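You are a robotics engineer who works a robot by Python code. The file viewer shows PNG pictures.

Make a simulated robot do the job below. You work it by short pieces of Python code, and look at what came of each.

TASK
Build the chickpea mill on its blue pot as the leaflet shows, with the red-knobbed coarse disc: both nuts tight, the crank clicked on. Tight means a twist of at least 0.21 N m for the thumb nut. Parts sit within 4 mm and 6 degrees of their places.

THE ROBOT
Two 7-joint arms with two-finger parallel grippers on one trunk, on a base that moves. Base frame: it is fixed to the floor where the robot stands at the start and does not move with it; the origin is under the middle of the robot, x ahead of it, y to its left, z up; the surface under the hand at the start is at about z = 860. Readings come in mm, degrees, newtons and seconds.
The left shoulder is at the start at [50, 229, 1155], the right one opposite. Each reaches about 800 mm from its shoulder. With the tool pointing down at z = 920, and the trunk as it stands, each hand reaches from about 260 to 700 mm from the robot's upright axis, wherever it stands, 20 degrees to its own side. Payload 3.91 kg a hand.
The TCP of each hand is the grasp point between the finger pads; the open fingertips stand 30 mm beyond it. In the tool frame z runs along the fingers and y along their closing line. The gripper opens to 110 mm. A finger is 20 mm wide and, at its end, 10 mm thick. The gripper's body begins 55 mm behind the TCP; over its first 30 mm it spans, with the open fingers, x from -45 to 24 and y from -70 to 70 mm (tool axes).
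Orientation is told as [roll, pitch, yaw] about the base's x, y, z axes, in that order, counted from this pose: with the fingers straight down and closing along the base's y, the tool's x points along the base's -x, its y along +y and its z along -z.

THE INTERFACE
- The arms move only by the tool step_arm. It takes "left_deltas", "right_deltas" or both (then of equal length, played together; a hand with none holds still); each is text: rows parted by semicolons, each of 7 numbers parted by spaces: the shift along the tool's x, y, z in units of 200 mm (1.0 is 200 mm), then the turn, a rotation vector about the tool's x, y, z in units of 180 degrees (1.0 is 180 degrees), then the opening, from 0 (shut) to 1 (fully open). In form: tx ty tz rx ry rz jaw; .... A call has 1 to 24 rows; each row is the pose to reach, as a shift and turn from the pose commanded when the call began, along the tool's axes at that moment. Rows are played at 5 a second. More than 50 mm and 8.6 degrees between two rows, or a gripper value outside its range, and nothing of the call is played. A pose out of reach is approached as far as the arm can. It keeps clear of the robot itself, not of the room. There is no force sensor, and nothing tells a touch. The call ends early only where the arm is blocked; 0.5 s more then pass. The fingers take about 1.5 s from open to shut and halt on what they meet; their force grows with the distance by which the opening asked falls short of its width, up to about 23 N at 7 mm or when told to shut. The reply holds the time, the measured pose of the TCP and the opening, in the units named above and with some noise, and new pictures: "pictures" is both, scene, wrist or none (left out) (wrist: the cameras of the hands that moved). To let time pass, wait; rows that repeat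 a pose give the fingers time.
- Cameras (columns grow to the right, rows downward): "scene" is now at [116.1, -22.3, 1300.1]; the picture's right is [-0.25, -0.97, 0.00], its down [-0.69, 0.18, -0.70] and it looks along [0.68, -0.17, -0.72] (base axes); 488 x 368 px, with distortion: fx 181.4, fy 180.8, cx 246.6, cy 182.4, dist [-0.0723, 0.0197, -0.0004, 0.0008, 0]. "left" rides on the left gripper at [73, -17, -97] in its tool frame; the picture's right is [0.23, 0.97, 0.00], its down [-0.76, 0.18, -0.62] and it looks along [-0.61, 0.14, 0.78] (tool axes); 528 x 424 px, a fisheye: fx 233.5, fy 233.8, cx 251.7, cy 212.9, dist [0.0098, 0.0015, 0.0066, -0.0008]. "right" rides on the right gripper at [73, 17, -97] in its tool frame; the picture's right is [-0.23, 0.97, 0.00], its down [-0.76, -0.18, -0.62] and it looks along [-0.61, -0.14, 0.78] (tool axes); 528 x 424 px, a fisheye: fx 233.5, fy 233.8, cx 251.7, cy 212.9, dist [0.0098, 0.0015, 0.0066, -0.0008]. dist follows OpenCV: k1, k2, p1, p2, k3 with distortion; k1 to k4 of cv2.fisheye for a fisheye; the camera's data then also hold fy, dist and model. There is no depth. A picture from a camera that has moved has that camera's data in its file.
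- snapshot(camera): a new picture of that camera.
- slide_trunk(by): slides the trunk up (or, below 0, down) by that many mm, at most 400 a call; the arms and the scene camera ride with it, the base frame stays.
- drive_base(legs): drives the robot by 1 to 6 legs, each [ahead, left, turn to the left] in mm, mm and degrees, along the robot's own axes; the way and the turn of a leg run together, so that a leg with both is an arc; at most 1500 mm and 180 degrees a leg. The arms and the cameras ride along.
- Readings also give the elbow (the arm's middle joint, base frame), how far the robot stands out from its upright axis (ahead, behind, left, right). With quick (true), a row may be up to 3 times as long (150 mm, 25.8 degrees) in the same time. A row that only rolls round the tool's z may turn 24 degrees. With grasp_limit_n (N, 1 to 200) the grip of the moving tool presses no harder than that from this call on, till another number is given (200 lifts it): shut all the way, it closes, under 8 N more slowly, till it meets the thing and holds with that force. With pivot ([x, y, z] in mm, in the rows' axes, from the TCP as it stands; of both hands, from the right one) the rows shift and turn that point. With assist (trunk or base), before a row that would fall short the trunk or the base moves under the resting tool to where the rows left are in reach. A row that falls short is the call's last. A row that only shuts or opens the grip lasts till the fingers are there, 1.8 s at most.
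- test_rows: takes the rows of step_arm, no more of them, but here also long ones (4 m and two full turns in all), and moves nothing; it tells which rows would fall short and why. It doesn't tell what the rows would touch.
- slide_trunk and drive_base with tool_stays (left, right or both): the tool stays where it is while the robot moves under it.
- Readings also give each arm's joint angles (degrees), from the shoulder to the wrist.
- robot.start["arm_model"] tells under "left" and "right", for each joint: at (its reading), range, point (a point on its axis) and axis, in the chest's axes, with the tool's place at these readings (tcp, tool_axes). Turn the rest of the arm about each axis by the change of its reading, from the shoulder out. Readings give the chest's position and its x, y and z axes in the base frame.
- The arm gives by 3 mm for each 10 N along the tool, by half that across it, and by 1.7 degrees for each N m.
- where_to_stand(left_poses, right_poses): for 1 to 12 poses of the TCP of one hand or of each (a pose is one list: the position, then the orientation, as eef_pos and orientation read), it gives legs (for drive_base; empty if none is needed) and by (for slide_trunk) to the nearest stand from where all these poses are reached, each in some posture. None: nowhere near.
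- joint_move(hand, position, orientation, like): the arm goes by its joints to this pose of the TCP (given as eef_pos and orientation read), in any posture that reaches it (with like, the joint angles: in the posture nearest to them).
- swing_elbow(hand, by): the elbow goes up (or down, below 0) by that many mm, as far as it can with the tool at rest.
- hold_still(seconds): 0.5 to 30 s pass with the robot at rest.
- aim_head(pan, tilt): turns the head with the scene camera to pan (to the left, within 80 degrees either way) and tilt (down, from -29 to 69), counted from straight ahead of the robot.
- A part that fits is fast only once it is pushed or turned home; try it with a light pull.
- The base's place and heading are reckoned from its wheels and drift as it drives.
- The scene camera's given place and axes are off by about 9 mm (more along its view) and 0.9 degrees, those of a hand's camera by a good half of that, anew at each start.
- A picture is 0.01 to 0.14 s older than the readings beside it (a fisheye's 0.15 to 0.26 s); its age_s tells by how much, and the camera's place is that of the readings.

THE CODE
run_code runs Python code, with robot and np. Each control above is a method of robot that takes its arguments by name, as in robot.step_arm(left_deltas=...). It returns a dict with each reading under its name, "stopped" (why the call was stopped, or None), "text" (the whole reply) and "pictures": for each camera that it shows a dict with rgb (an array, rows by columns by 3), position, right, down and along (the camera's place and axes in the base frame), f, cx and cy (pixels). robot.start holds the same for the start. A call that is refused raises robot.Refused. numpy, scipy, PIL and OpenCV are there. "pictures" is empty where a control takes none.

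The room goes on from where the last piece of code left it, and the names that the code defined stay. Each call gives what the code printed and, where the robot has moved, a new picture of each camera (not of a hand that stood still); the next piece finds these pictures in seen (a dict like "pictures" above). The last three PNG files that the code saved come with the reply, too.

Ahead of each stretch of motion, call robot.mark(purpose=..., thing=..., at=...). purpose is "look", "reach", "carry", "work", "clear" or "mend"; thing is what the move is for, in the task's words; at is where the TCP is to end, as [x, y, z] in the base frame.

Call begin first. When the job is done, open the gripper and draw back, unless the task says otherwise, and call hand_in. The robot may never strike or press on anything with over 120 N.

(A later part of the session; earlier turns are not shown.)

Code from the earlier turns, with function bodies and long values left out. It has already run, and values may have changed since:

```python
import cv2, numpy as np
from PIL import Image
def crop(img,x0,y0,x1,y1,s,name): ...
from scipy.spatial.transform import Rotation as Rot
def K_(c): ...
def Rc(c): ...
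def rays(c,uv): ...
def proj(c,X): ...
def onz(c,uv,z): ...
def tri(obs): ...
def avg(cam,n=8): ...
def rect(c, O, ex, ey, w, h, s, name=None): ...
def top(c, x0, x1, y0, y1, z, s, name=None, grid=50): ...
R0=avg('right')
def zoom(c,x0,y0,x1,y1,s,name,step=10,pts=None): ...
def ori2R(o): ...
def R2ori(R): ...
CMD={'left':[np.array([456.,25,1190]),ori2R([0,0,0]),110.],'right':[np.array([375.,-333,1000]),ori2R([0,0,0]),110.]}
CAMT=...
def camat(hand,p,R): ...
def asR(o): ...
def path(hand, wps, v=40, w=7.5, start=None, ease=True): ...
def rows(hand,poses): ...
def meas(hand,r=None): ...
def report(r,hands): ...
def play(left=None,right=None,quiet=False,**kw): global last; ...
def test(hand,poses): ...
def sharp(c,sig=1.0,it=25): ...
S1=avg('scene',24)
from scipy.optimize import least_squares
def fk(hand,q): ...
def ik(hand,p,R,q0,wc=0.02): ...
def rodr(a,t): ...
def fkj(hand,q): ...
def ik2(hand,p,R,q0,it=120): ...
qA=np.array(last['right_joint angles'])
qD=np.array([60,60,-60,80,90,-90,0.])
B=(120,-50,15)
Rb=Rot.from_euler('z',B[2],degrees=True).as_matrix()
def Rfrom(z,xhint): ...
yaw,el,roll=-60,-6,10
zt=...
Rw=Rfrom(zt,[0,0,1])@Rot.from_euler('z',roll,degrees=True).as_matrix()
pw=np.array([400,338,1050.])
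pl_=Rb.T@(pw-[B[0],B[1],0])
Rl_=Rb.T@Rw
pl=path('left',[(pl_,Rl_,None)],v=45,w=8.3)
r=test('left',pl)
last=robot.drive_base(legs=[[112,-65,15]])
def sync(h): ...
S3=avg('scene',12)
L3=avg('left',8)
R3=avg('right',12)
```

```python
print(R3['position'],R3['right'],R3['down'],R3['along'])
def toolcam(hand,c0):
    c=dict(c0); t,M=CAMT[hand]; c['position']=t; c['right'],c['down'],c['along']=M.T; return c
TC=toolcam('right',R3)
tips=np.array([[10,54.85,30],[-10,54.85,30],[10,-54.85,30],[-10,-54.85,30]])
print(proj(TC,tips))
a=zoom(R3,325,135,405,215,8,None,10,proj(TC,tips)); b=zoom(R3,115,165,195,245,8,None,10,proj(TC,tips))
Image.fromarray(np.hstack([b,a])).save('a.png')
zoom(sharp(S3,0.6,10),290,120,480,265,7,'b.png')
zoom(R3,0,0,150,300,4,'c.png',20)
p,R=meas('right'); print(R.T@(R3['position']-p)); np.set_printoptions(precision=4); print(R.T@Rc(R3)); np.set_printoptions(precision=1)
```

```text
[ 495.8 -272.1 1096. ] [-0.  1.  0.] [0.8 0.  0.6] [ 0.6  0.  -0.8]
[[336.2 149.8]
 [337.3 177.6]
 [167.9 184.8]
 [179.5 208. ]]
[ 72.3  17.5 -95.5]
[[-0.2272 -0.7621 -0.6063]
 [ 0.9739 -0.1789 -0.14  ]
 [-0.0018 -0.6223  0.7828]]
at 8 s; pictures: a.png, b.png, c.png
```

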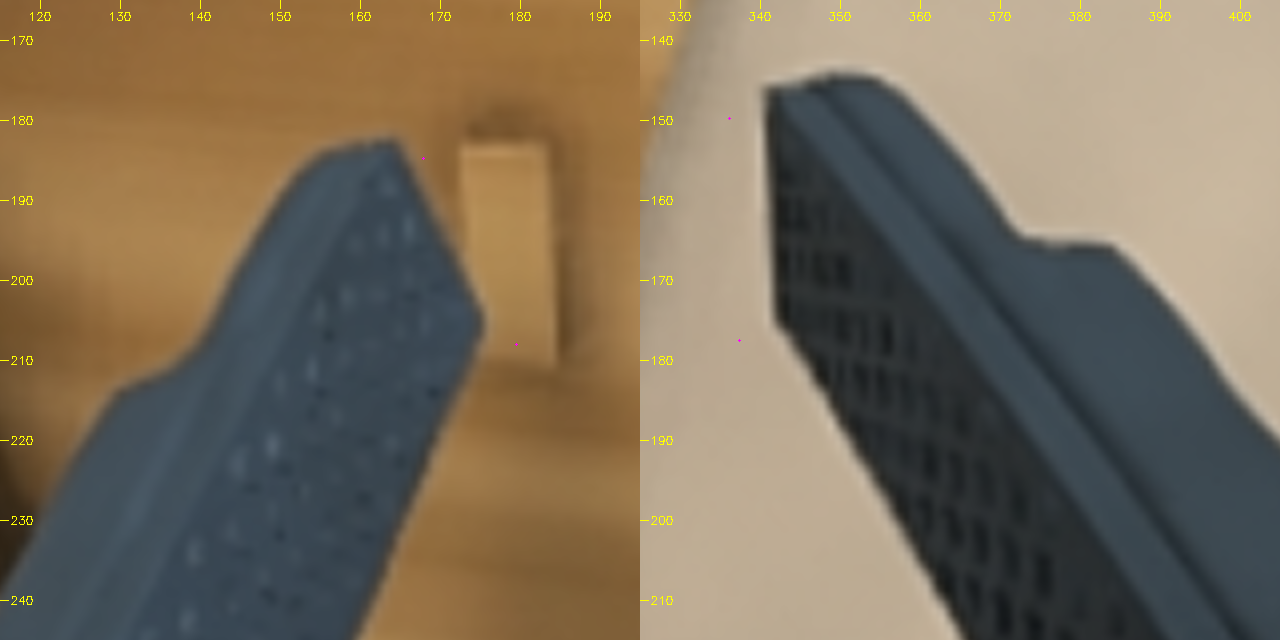

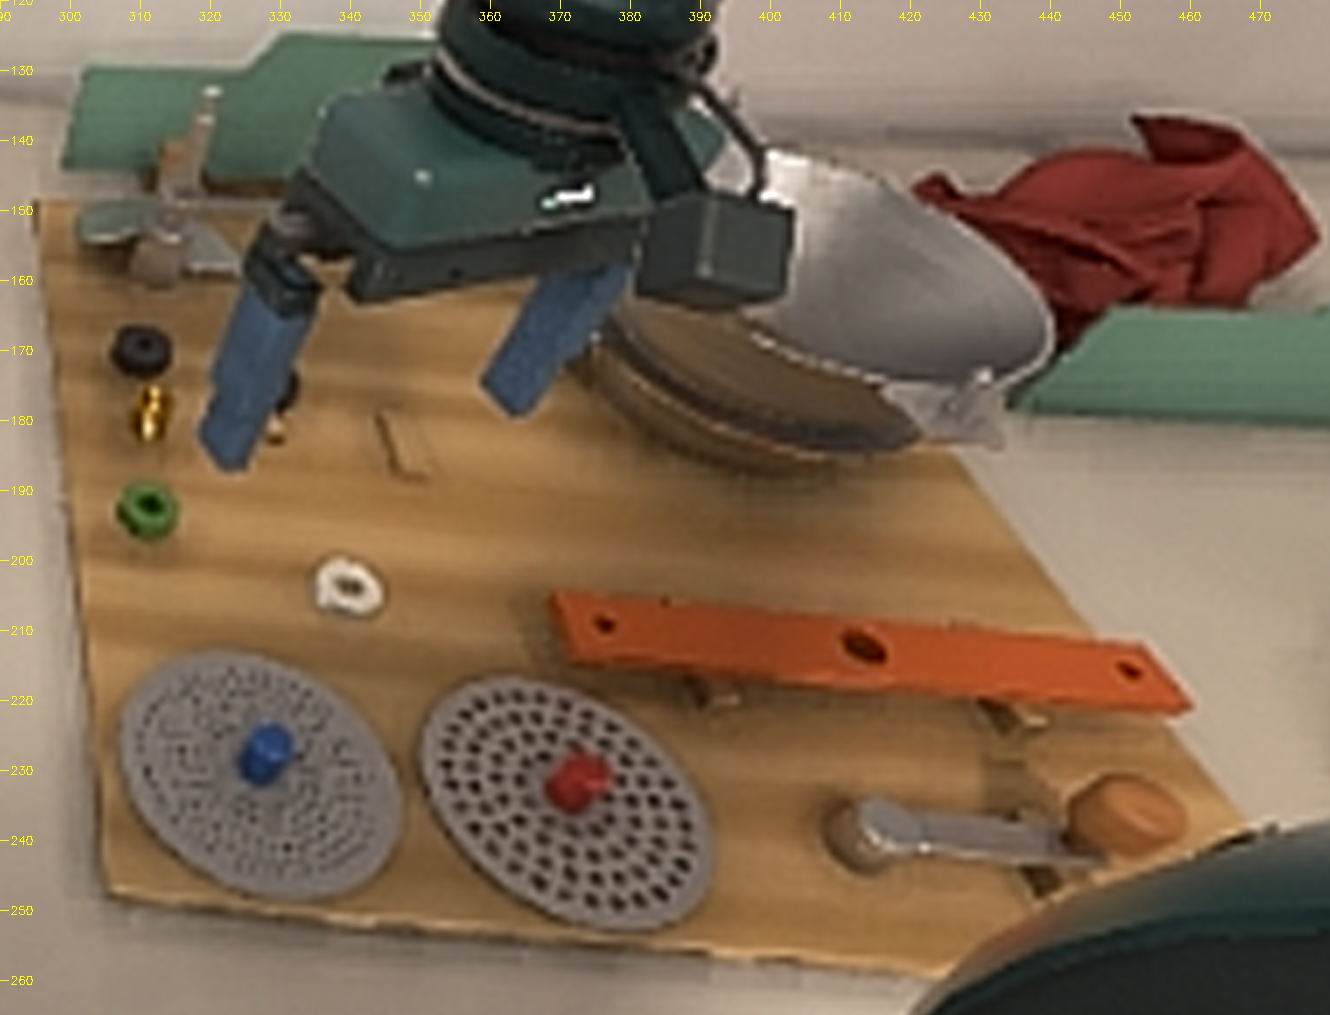

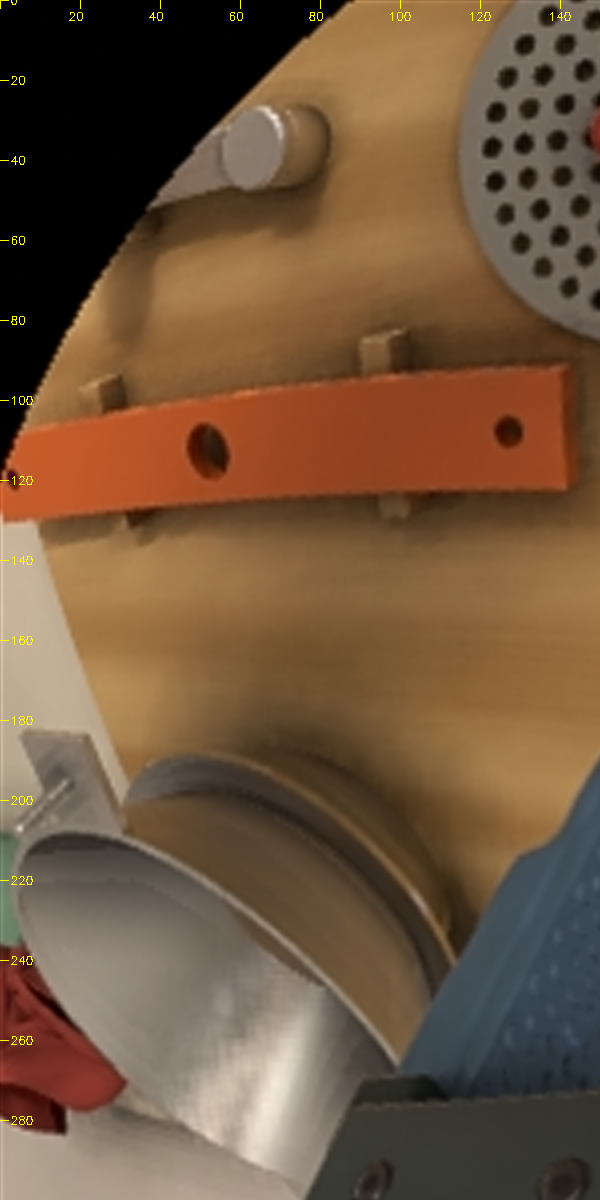

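```python
r=robot.snapshot(camera='right'); print(r.keys())
print('near stud',tri([(S3,[430.7,173.5]),(R3,[4.5,208])]))
print('bar holes',tri([(S3,[376.4,209.2]),(R3,[127.2,107.8])]),tri([(S3,[413.5,212.5]),(R3,[52,112.8])]),tri([(S3,[451.5,215.7]),(R3,[3,119.5])]))
print('washer',tri([(S3,[340,203.8]),(R3,[222,126.3])]),'collar',tri([(S3,[311.5,192]),(R3,[299.7,165.3])]),'nut',tri([(S3,[310.7,169.5]),(R3,[271.8,238.8])]))
print('R0-R3 bar hole',tri([(R0,[236.7,258.8]),(R3,[127.2,107.8])]),'red',tri([(R0,[252.3,218.5]),(R3,[156,33])]))
print('rotor top',tri([(S3,[320.3,133.3]),(S1,[268.5,111])]))
def circ(cx,cy,z,r,n=90):
    a=np.linspace(0,2*np.pi,n,endpoint=False); return np.c_[cx+r*np.cos(a),cy+r*np.sin(a),np.full(n,z)]
def fitcirc(obs,x0,fix={}):
    # obs: list of (camera, pixel list); horizontal circle cx,cy,z,r
    free=[i for i in range(4) if i not in fix]
    def full(x):
        y=np.zeros(4); y[free]=x
        for i,v in fix.items(): y[i]=v
        return y
    def f(x):
        y=full(x); return np.concatenate([(np.hypot(*(onz(c,uv,y[2])[:,:2]-y[:2]).T)-y[3])*np.abs(rays(c,uv)[:,2])**.5 for c,uv in obs])
    s=least_squares(f,np.array(x0,float)[free],loss='soft_l1'); return full(s.x),np.sqrt(np.mean(s.fun**2))
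rimS1=[[314.8,116],[318,112],[325,109.8],[335,109.8],[345,112.8],[353,117.5],[317,121],[323,125],[330,128],[340,130]]
rimS3=[[400,141.5],[410,143],[420,147.3],[430,153.5],[438,161.5],[440.5,167],[438,172],[420,174.7],[410,173],[400,169]]
rimR3=[[5,222],[7,212],[15,208],[30,208.5],[45,214],[60,224],[80,243],[98,265],[8,240],[18,258],[35,275],[55,290]]
print(fitcirc([(S1,rimS1),(S3,rimS3),(R3,rimR3)],[700,-540,950,85]))
potS1=[[132.3,187],[136,176],[146,168],[158,163.7],[168,162.3],[178,164],[185,169],[187,175],[183,184],[175,193],[165,198.5],[152,200],[140,198],[134,193]]
zoom(S3,140,165,230,255,8,'a.png'); zoom(L3,190,120,310,225,8,'b.png')
```

```text
dict_keys(['stopped', 'text', 'taken', 'pictures'])
near stud (array([ 618.1, -574.6,  952.9]), [3.2, 3.2])
bar holes (array([ 534.3, -390.2,  895.8]), [6.4, 6.4]) (array([ 531.5, -509.9,  878.3]), [6.9, 6.9]) (array([ 524.7, -628.9,  870.4]), [6.1, 6.1])
washer (array([ 556.5, -298. ,  893.1]), [3.9, 3.9]) collar (array([ 590.2, -223.2,  902.1]), [1.0, 1.0]) nut (array([ 681.9, -240.8,  907.9]), [0.2, 0.2])
R0-R3 bar hole (array([ 539.2, -390.2,  886.7]), [1.1, 1.1]) red (array([ 472.4, -353.2,  888.4]), [0.4, 0.4])
rotor top (array([ 796.3, -287.5,  976.4]), [3.1, 3.1])
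(array([ 729.7, -579.1,  937.9,   98.4]), np.float64(7.112588589622846))
at 8 s; pictures: a.png, b.png
```

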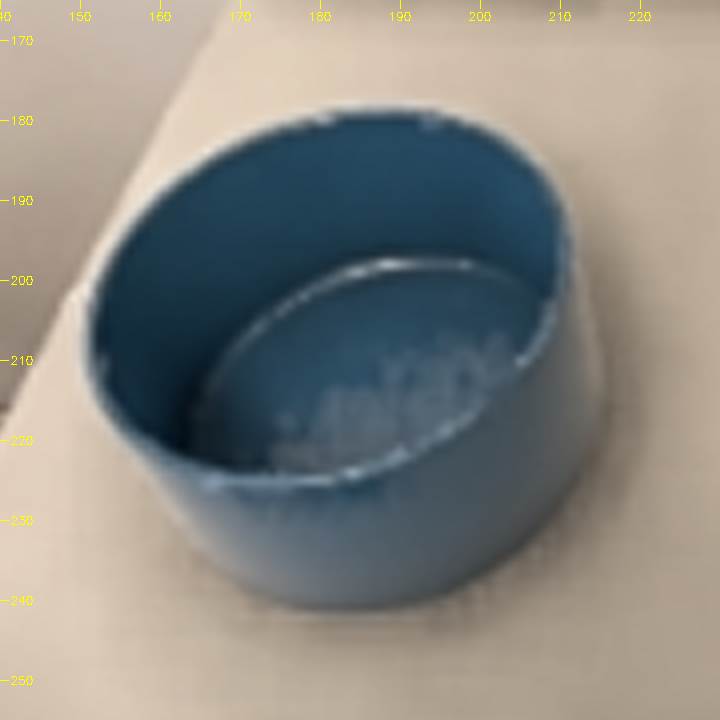

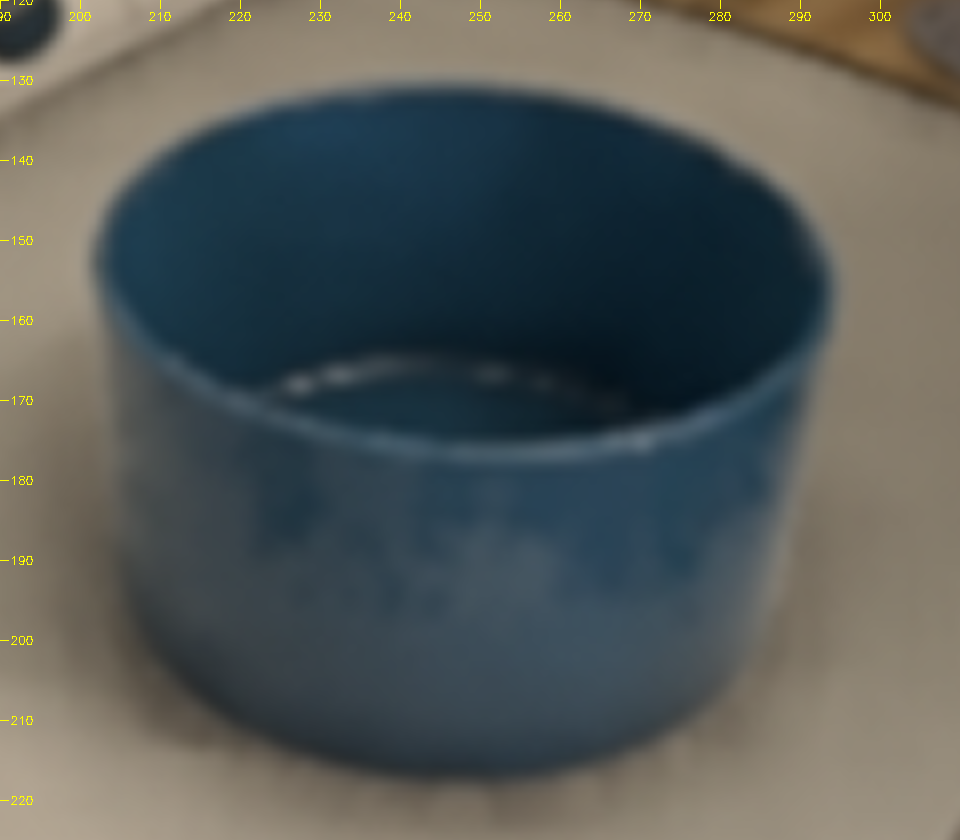

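```python
potS3=[[151,207],[154,196],[162,187],[174,181],[187,178.6],[199,180.5],[208,186.5],[211,195],[209,205],[200,217],[190,222.5],[177,225.3],[163,224],[154,217]]
potL3=[[202,152],[206,143],[218,135],[232,131.5],[247,130.7],[265,133.5],[280,139.5],[290,147],[294,156],[290,165],[278,172.5],[262,176.7],[245,176.3],[228,173],[212,165.5],[205,159]]
print(fitcirc([(S3,potS3),(L3,potL3),(S1,potS1)],[510,130,950,75]))
def Rz(a): return Rot.from_euler('z',a,degrees=True).as_matrix()
def rimR(az,tilt):  # closing line radial at azimuth az; camera on the clockwise side
    u=np.array([np.cos(np.radians(az)),np.sin(np.radians(az)),0]); tl=np.radians(tilt)
    z=-u*np.sin(tl)+np.array([0,0,-1])*np.cos(tl); x=Rz(-90)@u
    return Rfrom(z,x),u
Rg,u=rimR(62,20); print(R2ori(Rg))
pg=np.array([712,-560,935.])+u*88
pA=np.array([668,-385,1040.]); RA=ori2R([0,0,80])
pB=pg-Rg[:,2]*90
Rp,u2=rimR(-28,20); pp=np.array([510,130,1010.])+u2*88
W=[(pA,RA,None),(pB,Rg,None),(pg,Rg,None),(pg+[0,0,130],Rg,None),(pp+[0,0,50],Rp,None),(pp,Rp,None)]
pl=path('right',W,v=45,w=8); print(len(pl))
test('right',pl)
def chest(p,R):
    A=np.array(last['chest axes']).T; return A.T@(p-np.array(last['chest position'])),A.T@R
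for w in W:
    s=''
    for qq in (qA,qD):
        q,e,mg,el=ik2('right',*chest(w[0],w[1]),qq); s+=f' | {q.round()} e{e:.0f} m{mg:.0f} ez{el[2]:.0f}'
    print(s)
```

```text
(array([520.9, 128.3, 946. ,  75.3]), np.float64(1.7566490570347433))
[ 20.   0. 152.]
40
right hand would fall short: row 13, 20, 21, 22, 23, 24 (row 13: joint 1, 2 at its end (1 is at the shoulder); short by 19.0 mm and 0.0 degrees; another posture of the arm reaches the last pose; with assist the robot looks for a place from which the rows are in reach)
 | [-30. 117.  22.  89. 114. -80. -55.] e0 m30 ez120 | [ 100.   75.  -89.   89.   92. -101.  -50.] e0 m14 ez17
 | [ -66.  138.   32.   40.  116.  -90. -150.] e0 m0 ez82 | [  98.   49.  -98.   40.   78. -104. -148.] e0 m11 ez27
 | [ -66.  137.   20.   45.  125.  -76. -150.] e41 m0 ez77 | [  85.   54.  -90.   44.   74.  -96. -147.] e0 m19 ez-16
 | [ -59.  136.   30.   41.  114.  -94. -153.] e0 m7 ez103 | [ 105.   52. -101.   41.   78. -107. -152.] e0 m8 ez49
 | [-66. 147.  73.  76. 132. -80.   8.] e173 m0 ez105 | [ 97.  12. -85.  68. 114. -94.  13.] e0 m21 ez39
 | [-66. 147.  68.  79. 132. -73.   6.] e181 m0 ez103 | [ 91.  13. -86.  70. 109. -91.  12.] e0 m24 ez8
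at 8 s; pictures: scene
```

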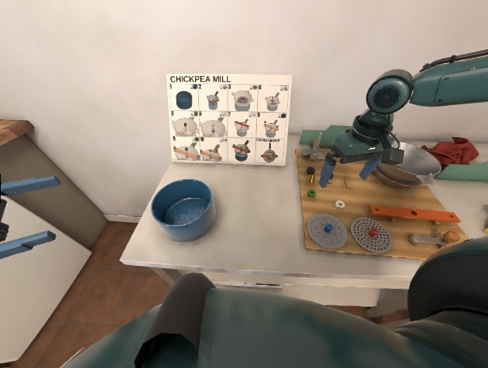

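```python
robot.mark(purpose='reach',thing='mill bowl',at=list(pB))
last=robot.swing_elbow(hand='right',by=-140); print(last['text'])
sync('right')
pl=path('right',W,v=45,w=8); r=test('right',pl)
```

```text
clock: 9.0
left_eef_pos: [396.7, 340.0, 1049.2]
left_orientation: [-59.2, 78.5, 60.8]
left_finger_gap: 110.2
left_joint angles: [62.4, 95.6, -80.9, 109.9, -0.1, 59.6, -117.7]
left_elbow: [13.5, 480.3, 1163.9]
right_eef_pos: [570.6, -269.9, 1000.6]
right_orientation: [0.0, 0.0, 15.6]
right_finger_gap: 109.7
right_joint angles: [-64.4, 105.1, 67.7, 119.3, 96.9, -89.1, 43.1]
right_elbow: [396.5, -515.8, 1193.8]
right hand out of reach, approached as far as the arm can: row 1
trunk travel left (down, up): [-375.0, 128.0]
robot x, y, heading: [118.0, -48.5, 15.5]
stands out: [442.0, 295.0, 594.0, 590.0]
chest position: [119.6, -50.0, 1156.8]
chest axes: [[0.9633, 0.2685, -0.0001], [-0.2685, 0.9633, 0.0001], [0.0001, -0.0001, 1.0]]
head pan, tilt: [-14.5, 45.7]
right hand would fall short: row 13, 20, 21, 22, 23, 24 (row 13: joint 1, 2 at its end (1 is at the shoulder); short by 18.0 mm and 0.0 degrees; another posture of the arm reaches the last pose; with assist the robot looks for a place from which the rows are in reach)
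at 9 s; pictures: scene
```

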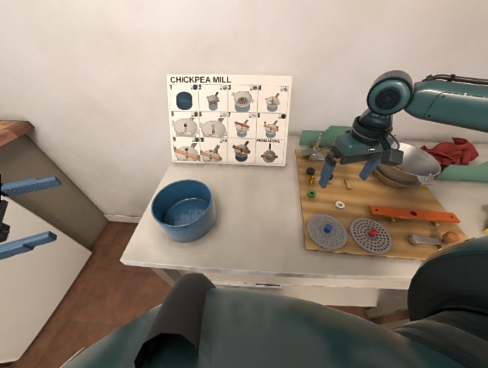

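```python
def world(pc): 
    A=np.array(last['chest axes']).T; return A@pc+np.array(last['chest position'])
qn=np.array(last['right_joint angles'])
for pA_ in ([668,-385,1040.],[630,-380,1060.],[600,-370,1060.]):
    qd,e,mg,el=ik2('right',*chest(np.array(pA_),RA),qD); print(qd)
    for t in np.linspace(0,1,9):
        P_,B_,pts,J=fkj('right',qn+(qd-qn)*t); A=np.array(last['chest axes']).T
        print('  ',world(P_),R2ori(A@B_),'elbow',world(pts[3]))
```

```text
[  99.5   75.   -88.5   89.1   92.3 -100.7  -50.1]
   [ 569.9 -270.5  999.8] [-0.   0.1 15.5] elbow [ 397.2 -516.1 1192.5]
   [ 585.4 -323.6 1014.2] [-2.6 -0.7 17.8] elbow [ 369.8 -530.5 1201.9]
   [ 591.7 -367.7 1019.9] [-2.4 -0.9 21. ] elbow [ 346.3 -542.3 1196. ]
   [ 594.9 -396.7 1016. ] [-0.2 -1.3 26. ] elbow [ 332.4 -549.3 1179.6]
   [ 600.8 -408.3 1006.6] [ 2.6 -2.2 33.6] elbow [ 331.5 -550.5 1159.6]
   [ 612.5 -405.4  998.9] [ 4.6 -3.5 43.7] elbow [ 343.  -546.  1143.9]
   [ 629.4 -394.6  999.5] [ 4.7 -4.5 55.6] elbow [ 363.1 -537.  1139. ]
   [ 649.  -384.8 1012.5] [ 2.8 -3.6 68.3] elbow [ 385.5 -525.6 1148.8]
   [ 668. -385. 1040.] [ 0. -0. 80.] elbow [ 402.5 -514.5 1173.6]
[ 100.7   79.8  -85.3   98.3   94.1 -104.7  -45.4]
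   [ 569.9 -270.5  999.8] [-0.   0.1 15.5] elbow [ 397.2 -516.1 1192.5]
   [ 581.3 -318.3 1017.3] [-3.2 -0.6 18.8] elbow [ 371.6 -529.2 1204.5]
   [ 584.6 -358.3 1027.7] [-3.7 -0.5 22.6] elbow [ 348.1 -540.6 1202.4]
   [ 584.9 -385.7 1029.9] [-2.2 -0.6 27.9] elbow [ 332.4 -548.4 1189.8]
   [ 586.9 -398.5 1026.7] [ 0.2 -1.1 35.3] elbow [ 327.5 -551.5 1172.7]
   [ 593.3 -398.7 1023.8] [ 2.2 -2.2 45. ] elbow [ 333.6 -549.8 1157.6]
   [ 604.1 -391.1 1026.4] [ 2.8 -3.  56.3] elbow [ 348.1 -544.2 1150.5]
   [ 617.3 -382.5 1038. ] [ 1.8 -2.6 68.4] elbow [ 365.7 -536.3 1155.1]
   [ 630. -380. 1060.] [ 0. -0. 80.] elbow [ 380.2 -528.3 1172.2]
[  95.2   83.3  -78.4  106.1   95.4 -105.9  -40.8]
   [ 569.9 -270.5  999.8] [-0.   0.1 15.5] elbow [ 397.2 -516.1 1192.5]
   [ 577.6 -312.9 1017.9] [-3.4 -0.4 19.6] elbow [ 373.5 -528.  1205.6]
   [ 578.5 -348.9 1030. ] [-4.4 -0.2 24. ] elbow [ 350.7 -538.8 1206.2]
   [ 576.4 -374.4 1035.1] [-3.5  0.  29.4] elbow [ 333.7 -547.  1196.8]
   [ 575.1 -387.7 1035.1] [-1.5 -0.2 36.7] elbow [ 325.5 -551.5 1182.1]
   [ 577.2 -389.8 1034. ] [ 0.4 -1.  45.8] elbow [ 327.  -551.9 1167.3]
   [ 583.  -384.2 1036. ] [ 1.4 -1.8 56.6] elbow [ 336.5 -548.7 1157.5]
   [ 591.3 -375.8 1044.2] [ 1.1 -1.7 68.3] elbow [ 350.6 -543.2 1156.5]
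   [ 600. -370. 1060.] [ 0. -0. 80.] elbow [ 364.4 -536.8 1165.8]
at 9 s; pictures: none, as the robot has not moved
```

```python
pA=np.array([645,-395,1050.]); qd,e,mg,el=ik2('right',*chest(pA,RA),qD)
robot.mark(purpose='reach',thing='mill bowl',at=list(pA))
last=robot.joint_move(hand='right',position=list(pA),orientation=[0,0,80],like=[float(x) for x in qd]); print(last['text'])
CMD['right'][0]=pA.copy(); CMD['right'][1]=RA.copy()
R4=avg('right',12); S4=avg('scene',8)
zoom(R4,0,0,528,290,2.8,'a.png',20)
W[0]=(pA,RA,None); r=test('right',path('right',W[1:],v=45,w=8))
```

```text
clock: 15.5
left_eef_pos: [396.6, 340.1, 1049.5]
left_orientation: [-59.2, 78.4, 60.7]
left_finger_gap: 110.2
left_joint angles: [68.6, 95.5, -86.9, 109.9, -0.9, 59.6, -117.2]
left_elbow: [13.2, 479.6, 1160.2]
right_eef_pos: [645.1, -394.9, 1050.5]
right_orientation: [0.2, 0.1, 79.9]
right_finger_gap: 109.7
right_joint angles: [70.3, 76.9, -51.5, 94.0, 86.8, -109.6, -49.3]
right_elbow: [388.1, -523.7, 1141.4]
trunk travel left (down, up): [-375.0, 128.0]
robot x, y, heading: [118.0, -48.5, 15.5]
stands out: [481.0, 295.0, 593.0, 586.0]
chest position: [121.2, -49.2, 1157.8]
chest axes: [[0.9633, 0.2685, 0.0], [-0.2685, 0.9633, 0.0], [0.0, 0.0, 1.0]]
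head pan, tilt: [-14.5, 45.7]
every row is in reach
at 16 s; pictures: scene, right, a.png
```

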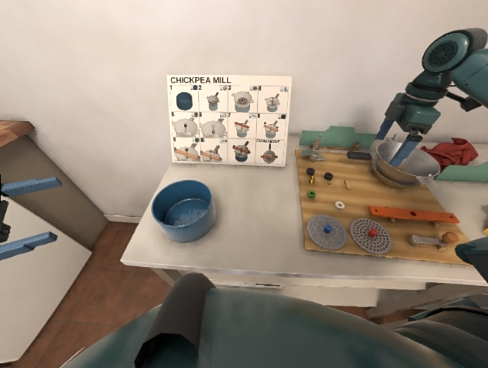

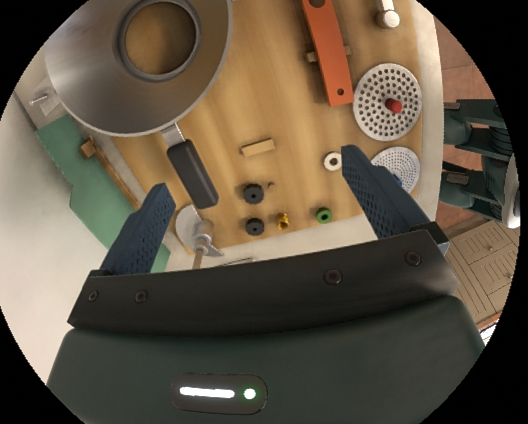

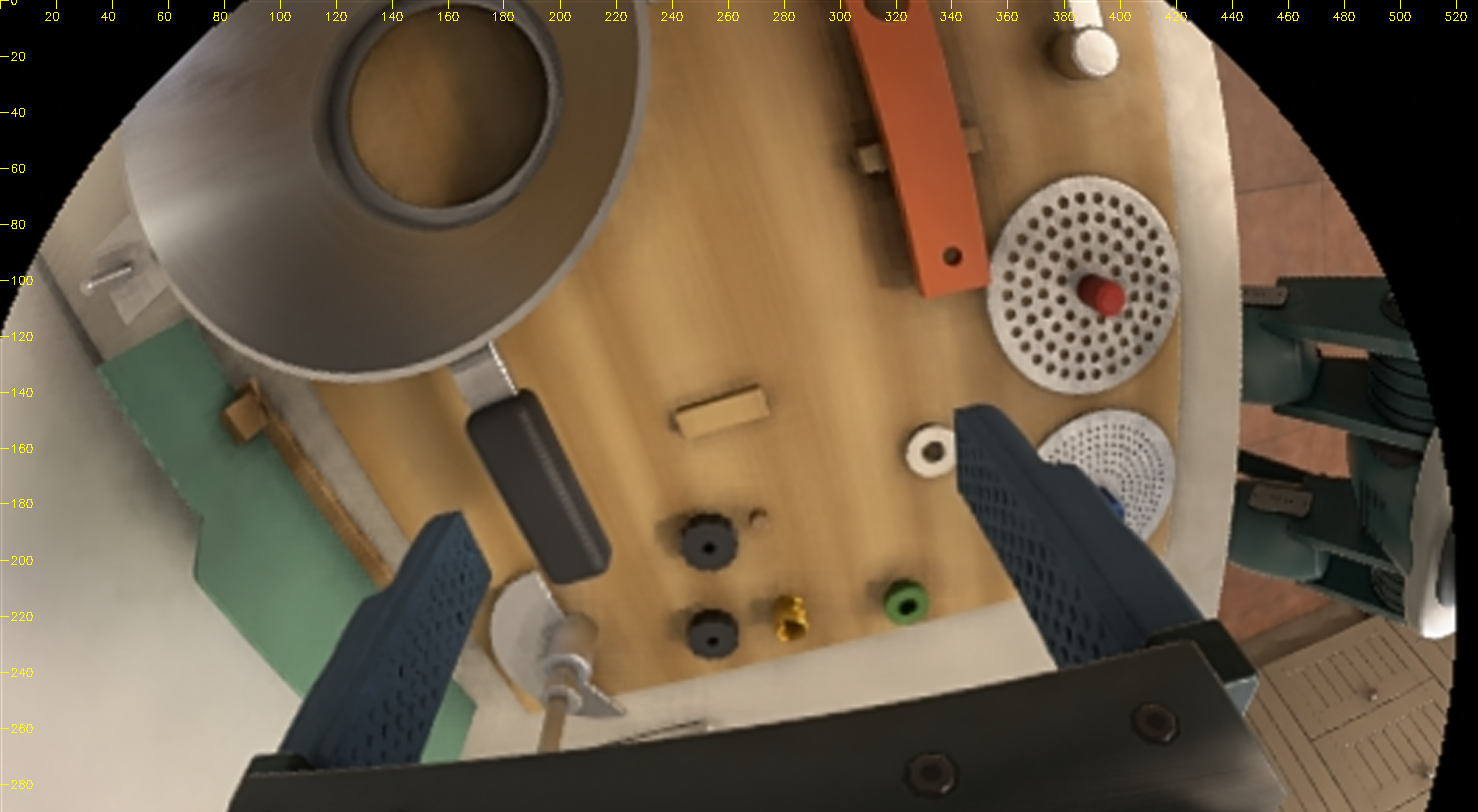

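```python
def blob(c,uv,rad=4,dark=True,ch=None):
    g=c['rgb'].astype(float); g=g.mean(2) if ch is None else g@np.array(ch,float)
    if not dark: g=-g
    u=np.array(uv,float)
    for it in range(4):
        x0,y0=int(round(u[0])),int(round(u[1])); k=int(np.ceil(rad))+1
        ys,xs=np.mgrid[max(y0-k,0):min(y0+k+1,g.shape[0]),max(x0-k,0):min(x0+k+1,g.shape[1])]; v=g[ys,xs]; d=np.hypot(xs-u[0],ys-u[1])
        bg=np.median(v[(d>rad-1)&(d<rad+.7)]); lo=np.percentile(v[d<rad],12)
        w=np.clip(((bg-v)/(bg-lo+1e-6)-.25)/.5,0,1)*(d<rad)
        u=np.array([(w*xs).sum(),(w*ys).sum()])/w.sum()
    return u
def holes(c,cen,z,R=47):
    s=4; im=top(c,cen[0]-60,cen[0]+60,cen[1]-60,cen[1]+60,z,s,grid=0).astype(float)
    b=im[...,2]; bg=cv2.morphologyEx(b,cv2.MORPH_CLOSE,cv2.getStructuringElement(cv2.MORPH_ELLIPSE,(31,31)))
    m=((bg-b)/(bg+1)>.3).astype(np.uint8); n,lab,st,ce=cv2.connectedComponentsWithStats(m); out=[]
    for i in range(1,n):
        if 120<st[i,4]<520 and max(st[i,2],st[i,3])<28:
            X=np.array([cen[0]+60-ce[i,1]/s,cen[1]+60-ce[i,0]/s,z])
            if 15<np.hypot(*(X[:2]-cen[:2]))<R: out.append(X)
    return np.array(out),im.astype(np.uint8)
ims=[];H={}
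for nm,c,uv in (('R0',R0,[252.7,206]),('R3',R3,[167,34]),('R4',R4,[388,102])):
    cen=onz(c,[uv],868)[0]; h,im=holes(c,cen,868); print(nm,cen,len(h)); H[nm]=(h,cen)
    for X in h: cv2.circle(im,(int((cen[1]+60-X[1])*4),int((cen[0]+60-X[0])*4)),2,(0,255,0),-1)
    ims.append(im)
Image.fromarray(np.hstack(ims)).save('a.png')
```

```text
R0 [ 470.  -352.4  868. ] 68
R3 [ 472.5 -349.9  868. ] 72
R4 [ 470.2 -355.9  868. ] 75
at 16 s; pictures: a.png
```

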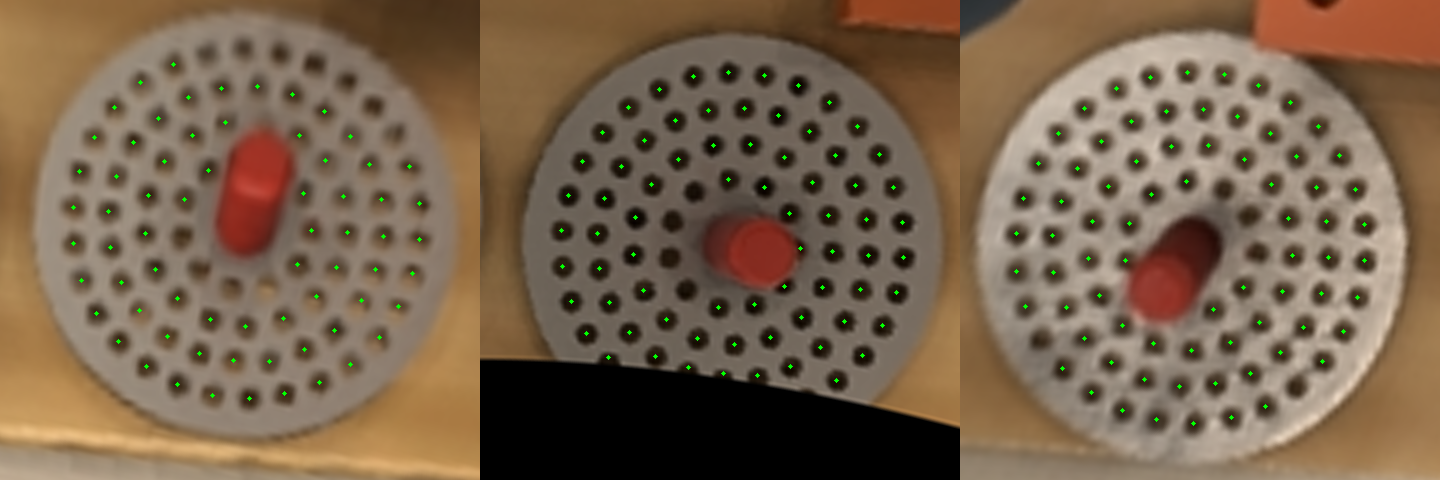

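```python
VIEWS={'R0':R0,'R3':R3,'R4':R4}
OBS=[]  # (view, feature, pixel, weight)
def ringcen(h,c0):
    c0=np.array(c0)
    for it in range(3):
        r=np.hypot(*(h[:,:2]-c0).T); o=h[r>39.5]
        s=least_squares(lambda x:np.hypot(*(o[:,:2]-x[:2]).T)-x[2],[*c0,43],loss='soft_l1',f_scale=.2); c0=s.x[:2]
    return s.x
cs={'R0':[474,-354],'R3':[471,-352.8],'R4':[468,-354]}
rc={k:ringcen(H[k][0],cs[k]) for k in H}; print(rc)
ref=(H['R4'][0][:,:2]-rc['R4'][:2])/rc['R4'][2]
for k in H:
    h=(H[k][0][:,:2]-rc[k][:2])/rc[k][2]; n=0
    for X,a in zip(H[k][0],h):
        d=np.linalg.norm(ref-a,axis=1)*43; j=d.argmin(); uv=proj(VIEWS[k],X)[0]
        if d[j]<1.2 and uv[1]>5 and np.hypot(*a)>.7: OBS.append((k,'h%d'%j,uv,.35)); n+=1
    print(k,n)
for k,f,uv,rad in [('R3','washer',[222,126.3],8),('R4','washer',[333.3,161.5],6),('R3','collar',[299.7,165.3],7),('R4','collar',[324,216.7],4.5),
    ('R3','nutA',[227,224],4.5),('R4','nutA',[253.2,195.7],4),('R3','nutB',[271.8,238.8],4),('R4','nutB',[254.6,229],3.7),
    ('R3','barL',[127.2,107.8],6),('R4','barL',[340.3,91.7],5.5),('R0','barL',[236.7,258.8],5),('R3','barM',[52,112.8],9.5),('R0','barM',[168,262.7],8)]:
    u=blob(VIEWS[k],uv,rad); print(k,f,u); OBS.append((k,f,u,1))
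OBS+=[('R0','redtop',np.array([252.3,218.7]),.5),('R3','redtop',np.array([156.3,33.5]),.5),('R4','redtop',np.array([395.7,106.8]),.5)]
TIPS=[([10,54.85,30],[340.5,145.9]),([-10,54.85,30],[341.9,175.4]),([10,-54.85,30],[164.6,182.2]),([-10,-54.85,30],[175.8,205.3])]
def fixc(c,d):
    e=dict(c); M=Rc(c); e['position']=c['position']+M@d[:3]; A=M@Rot.from_rotvec(np.radians(d[3:6])).as_matrix(); e['right'],e['down'],e['along']=A.T; return e
def shiftc(c,s):
    e=dict(c); Q=Rot.from_rotvec(np.radians(s[3:6])).as_matrix(); e['position']=c['position']+s[:3]; A=Q@Rc(c); e['right'],e['down'],e['along']=A.T; return e
CAMT['right']=(np.array([72.5,17.3,-96.7]),CAMT['right'][1]); TC=toolcam('right',R3)
from scipy.sparse import lil_matrix
def bundle(tipw=1.,loose={'R0':[2,2,1,.05,.05,.4]},show=True):
    fs=sorted({o[1] for o in OBS if sum(p[1]==o[1] for p in OBS)>1}); O=[o for o in OBS if o[1] in fs]; vs=sorted({o[0] for o in O})
    X0=np.array([tri([(VIEWS[o[0]],o[2]) for o in O if o[1]==f])[0] for f in fs])
    G={v:([fs.index(o[1]) for o in O if o[0]==v],np.array([o[2] for o in O if o[0]==v]),np.array([o[3] for o in O if o[0]==v])) for v in vs}
    nv=len(vs); tp=np.array([t[0] for t in TIPS],float); tu=np.array([t[1] for t in TIPS])
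    def f(x):
        d=x[:6]; S=x[6:6+6*nv].reshape(-1,6); X=x[6+6*nv:].reshape(-1,3); r=[d/np.array([3,3,5,.4,.4,.4])]
        for i,v in enumerate(vs):
            idx,uv,w=G[v]; r.append(((proj(shiftc(fixc(VIEWS[v],d),S[i]),X[idx])-uv)*w[:,None]/.25).ravel()); r.append(S[i]/np.array(loose.get(v,[.3,.3,.3,.06,.06,.06])))
        r.append(((proj(fixc(TC,d),tp)-tu)*tipw/.5).ravel())
        return np.concatenate(r)
    s=least_squares(f,np.r_[np.zeros(6+6*nv),X0.ravel()],loss='soft_l1',f_scale=2)
    sd=np.sqrt(np.diag(np.linalg.inv(s.jac.T@s.jac)))
    d=s.x[:6]; X=dict(zip(fs,s.x[6+6*nv:].reshape(-1,3))); S=dict(zip(vs,s.x[6:6+6*nv].reshape(-1,6)))
    if show:
        with np.printoptions(precision=2):
            print('d',d,'sd',sd[:6],'rms',np.sqrt(np.mean(s.fun**2)),'cam in tool',fixc(TC,d)['position'])
            print('tips',(proj(fixc(TC,d),tp)-tu).ravel())
            for v in vs: print(v,S[v])
        for k in fs:
            if not (k[0]=='h' and k[1:].isdigit()): print(k,X[k])
        print('disc z',np.mean([X[k][2] for k in fs if k[0]=='h' and k[1:].isdigit()]))
    return d,X,S
bundle(0.); DR,XF,SV=bundle(1.)
```

```text
{'R0': array([ 474.1, -354. ,   43.6]), 'R3': array([ 471.5, -353. ,   42.8]), 'R4': array([ 468.2, -353.6,   43.8])}
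R0 45
R3 40
R4 52
R3 washer [222.  126.6]
R4 washer [333.3 161.3]
R3 collar [299.7 165.3]
R4 collar [324.1 216.7]
R3 nutA [226.8 224.5]
R4 nutA [253.1 195.7]
R3 nutB [271.6 239.1]
R4 nutB [254.5 229. ]
R3 barL [127.1 107.8]
R4 barL [340.1  91.5]
R0 barL [236.6 258.9]
R3 barM [ 51.9 112.6]
R0 barM [167.8 262.7]
d [ 0.52  0.2   0.41  0.23 -0.47 -0.39] sd [1.57 2.56 3.61 0.23 0.25 0.32] rms 0.1990846391577394 cam in tool [ 71.98  17.72 -96.5 ]
tips [-3.    4.3  -3.3   2.83  3.67  2.32  4.01  2.67]
R0 [-2.25 -1.11 -0.49 -0.    0.01  0.32]
R3 [ 0.05  0.04  0.28 -0.   -0.03  0.01]
R4 [-0.01 -0.01 -0.23 -0.02  0.01 -0.02]
barL [ 539.4 -393.1  883.8]
barM [ 530.9 -499.6  882.7]
collar [ 602.1 -218.6  878.6]
nutA [ 687.1 -295.9  879.4]
nutB [ 709.3 -238.1  879.5]
redtop [ 472.1 -356.   884.7]
washer [ 567.4 -300.1  869. ]
disc z 866.8104230006154
d [ 1.4   1.23  6.76  0.26 -0.63 -0.57] sd [0.5  0.53 0.48 0.21 0.15 0.16] rms 0.28791873922590694 cam in tool [ 67.13  17.48 -92.19]
tips [ 0.04  0.06 -0.34  0.04 -0.23 -0.6   0.64  0.79]
R0 [ 1.06  0.55  0.08  0.   -0.01  0.41]
R3 [-0.09  0.07  0.39  0.   -0.02  0.01]
R4 [ 0.06 -0.08 -0.4  -0.06 -0.   -0.02]
barL [ 543.1 -390.5  884.1]
barM [ 534.9 -494.9  883.5]
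collar [ 604.3 -219.4  878.6]
nutA [ 687.7 -295.   879.6]
nutB [ 709.4 -238.3  879.6]
redtop [ 477.  -354.2  884.7]
washer [ 570.5 -299.3  869.3]
disc z 867.0727799380658
at 16 s; pictures: none, as the robot has not moved
```

```python
def F(c): return fixc(c,DR)
from scipy.ndimage import map_coordinates
def edges(c,uv,nrm,rng=2.5,sign=0,ch=None):
    # strongest edge along the normal near each pixel
    t=np.arange(-rng-1,rng+1.01,.25); Pn=uv[:,None,:]+t[None,:,None]*nrm[:,None,:]
    im=c['rgb'].astype(float); 
    if ch is not None: im=(im@np.array(ch,float))[...,None]
    v=np.stack([map_coordinates(im[...,k],[Pn[...,1],Pn[...,0]],order=3 if False else 1,mode='nearest') for k in range(im.shape[2])],-1)
    g=v[:,8:]-v[:,:-8] if False else v[:,6:-2]-v[:,2:-6]
    tt=t[4:-4]
    gm=np.linalg.norm(g,axis=2) if sign==0 else sign*g.mean(2)
    j=gm.argmax(1); out=[]
    for i in range(len(uv)):
        a=max(j[i]-4,0); b=min(j[i]+5,len(tt)); w=np.clip(gm[i,a:b]-.6*gm[i,j[i]],0,None); out.append((w*tt[a:b]).sum()/(w.sum()+1e-9))
    return uv+np.array(out)[:,None]*nrm,gm.max(1),(j>0)&(j<len(tt)-1)
def snap(c,pts,rng=2,sign=0,ch=None,n=4):
    # densify a hand-picked polyline and snap it on the edge
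    from scipy.interpolate import splprep,splev
    pts=np.array(pts,float); tck,_=splprep(pts.T,s=0,k=min(3,len(pts)-1)); t=np.linspace(0,1,n*len(pts))
    uv=np.array(splev(t,tck)).T; d=np.array(splev(t,tck,der=1)).T; d/=np.linalg.norm(d,axis=1)[:,None]
    e,g,ok=edges(c,uv,np.c_[d[:,1],-d[:,0]],rng,sign,ch); return e[ok]
zoom(R4,25,0,245,150,6,'a.png',10)
zoom(R3,0,170,130,300,7,'b.png',10)
```

```text
at 16 s; pictures: a.png, b.png
```

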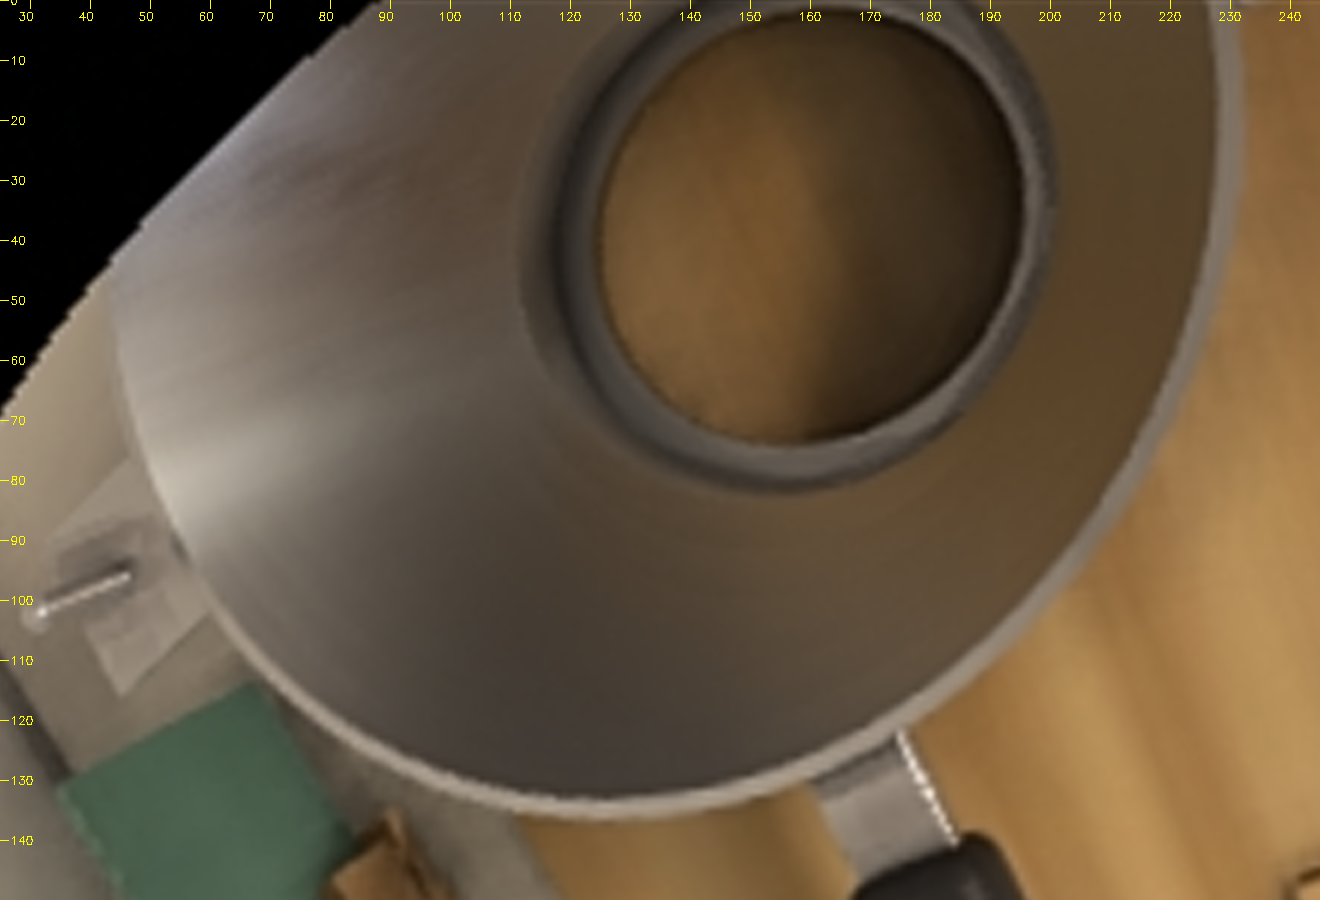

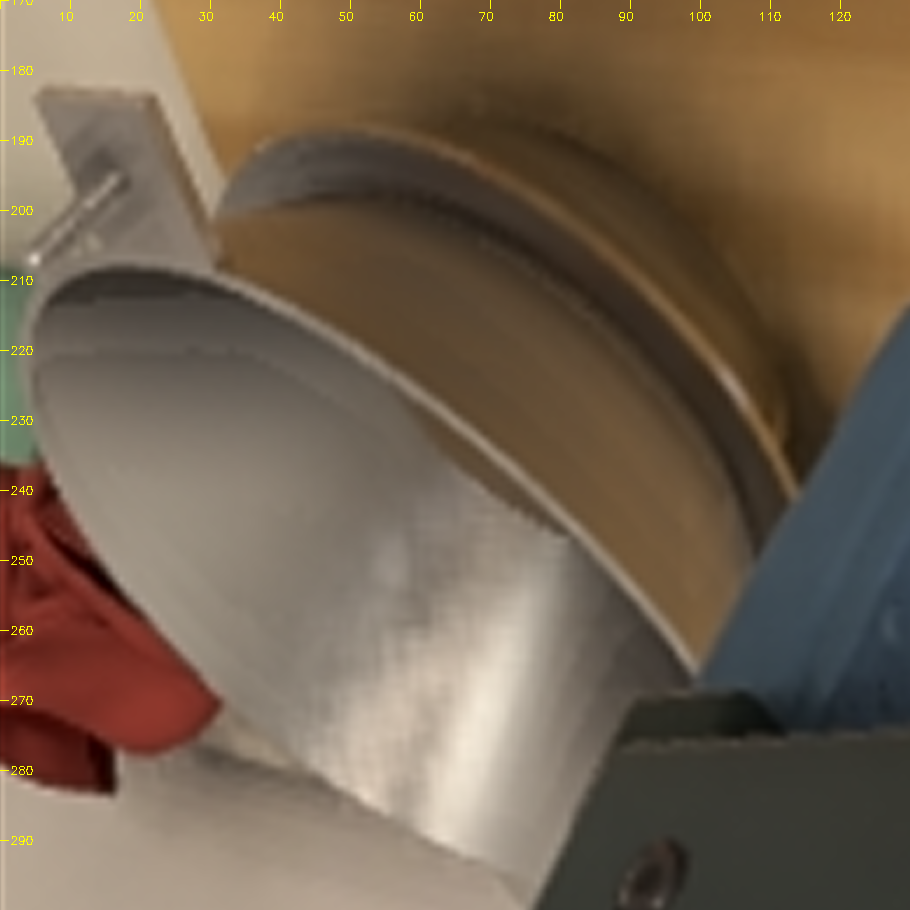

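```python
c4,c3=F(R4),F(R3)
ro4=[[44.5,55],[48,74],[55,92],[67,111],[84,126.5],[105,134.7],[128,136.5],[150,133.3],[183,117],[200,100.5],[215,79],[226,55],[232,28],[231.5,8]]
ro3=[[4.3,226],[6,213],[30,209.5],[42,214],[55,221.7],[70,233],[85,247.5],[97,262.5],[10,243],[20,259],[28,267],[55,287],[68,293.5]]
rim,e=fitcirc([(c4,ro4),(c3,ro3)],[710,-540,940,92]); print('rim outer',rim,e)
ri4=[[67,108.5],[85,123.5],[105,131.7],[128,133],[150,130],[180,115],[197,98.5],[212,77],[222.5,52],[227.8,25]]
print('rim inner',fitcirc([(c4,ri4)],rim,{2:rim[2]}))
ho4=[[125,42],[127,26],[135,12],[147,4],[163,2],[178,7],[190,18],[195.7,34],[193,50],[184,64],[170,72],[155,74.3],[140,70],[129,58]]
print('hole',fitcirc([(c4,ho4)],[0,0,880,45],{0:rim[0],1:rim[1]}))
se4=[[119,45],[121,27],[128,12],[124,62],[135,74],[150,79],[165,78],[180,70]]
print('seat',fitcirc([(c4,se4)],[0,0,880,53],{0:rim[0],1:rim[1]}))
cb4=[[111.5,45],[114,25],[120,10],[115,62],[125,73],[140,80],[155,82.3],[170,79],[185,69],[196,54],[201.3,35],[198,15]]
print('cone bottom',fitcirc([(c4,cb4)],[0,0,890,55],{0:rim[0],1:rim[1]}))
fl3=[[31,199],[35,192],[43,188.7],[54,188.3],[66,191.7],[80,199.5],[93,210.5],[104,223],[112,237]]
print('flange',fitcirc([(c3,fl3)],[0,0,900,80],{0:rim[0],1:rim[1]}))
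cf3=[[36,200],[47,198.3],[60,199.7],[73,205],[85,213.5],[96,225],[104,237],[108,248]]
print('cone at flange',fitcirc([(c3,cf3)],[0,0,900,70],{0:rim[0],1:rim[1]}))
sp3=[[70,187],[80,189.5],[90,195],[100,204],[108,216],[112,228]]
print('spigot',fitcirc([(c3,sp3)],[0,0,864,70],{0:rim[0],1:rim[1],2:864}))
print('far stud base',onz(c4,[[47.5,96]],rim[2]),'near stud base',onz(c3,[[17.5,196]],rim[2]))
for z in (960,965,970,975): print(z,onz(c4,[[31,103]],z),onz(c3,[[4.3,207.5]],z))
print('handle',onz(c4,[[175,122],[184.5,140],[160,131],[167.5,148],[192,139.5],[166.5,151],[219,199],[198,209]],rim[2]-8))
top(c4,600,860,-680,-320,rim[2],3,'a.png',20)
zoom(R4,150,110,260,280,6,'b.png',10)
```

```text
rim outer [ 703.9 -525.8  954.5   90.2] 0.9785194503116883
rim inner (array([ 704.6, -528.6,  954.5,   89.4]), np.float64(0.34502228902299975))
hole (array([ 703.9, -525.8,  870.6,   43.4]), np.float64(1.302178146835391))
seat (array([ 703.9, -525.8,  877.6,   47.4]), np.float64(0.8965773216505554))
cone bottom (array([ 703.9, -525.8,  885.9,   52. ]), np.float64(1.643503107573525))
flange (array([ 703.9, -525.8,  902.6,   80.9]), np.float64(0.6149962697641309))
cone at flange (array([ 703.9, -525.8,  906.3,   69.1]), np.float64(1.145286096275012))
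spigot (array([ 703.9, -525.8,  864. ,   54.4]), np.float64(1.0558772846321274))
far stud base [[ 805.9 -534.2  954.5]] near stud base [[ 599.4 -517.5  954.5]]
960 [[ 826.9 -542.4  960. ]] [[ 612.  -551.9  960. ]]
965 [[ 821.1 -540.1  965. ]] [[ 607.8 -541.2  965. ]]
970 [[ 815.4 -537.8  970. ]] [[ 603.5 -530.5  970. ]]
975 [[ 809.6 -535.4  975. ]] [[ 599.3 -519.8  975. ]]
handle [[ 702.1 -435.3  946.5]
 [ 703.  -416.4  946.5]
 [ 719.5 -434.8  946.5]
 [ 722.2 -417.   946.5]
 [ 696.3 -413.7  946.5]
 [ 724.8 -414.8  946.5]
 [ 703.8 -345.4  946.5]
 [ 731.3 -342.8  946.5]]
at 16 s; pictures: a.png, b.png
```

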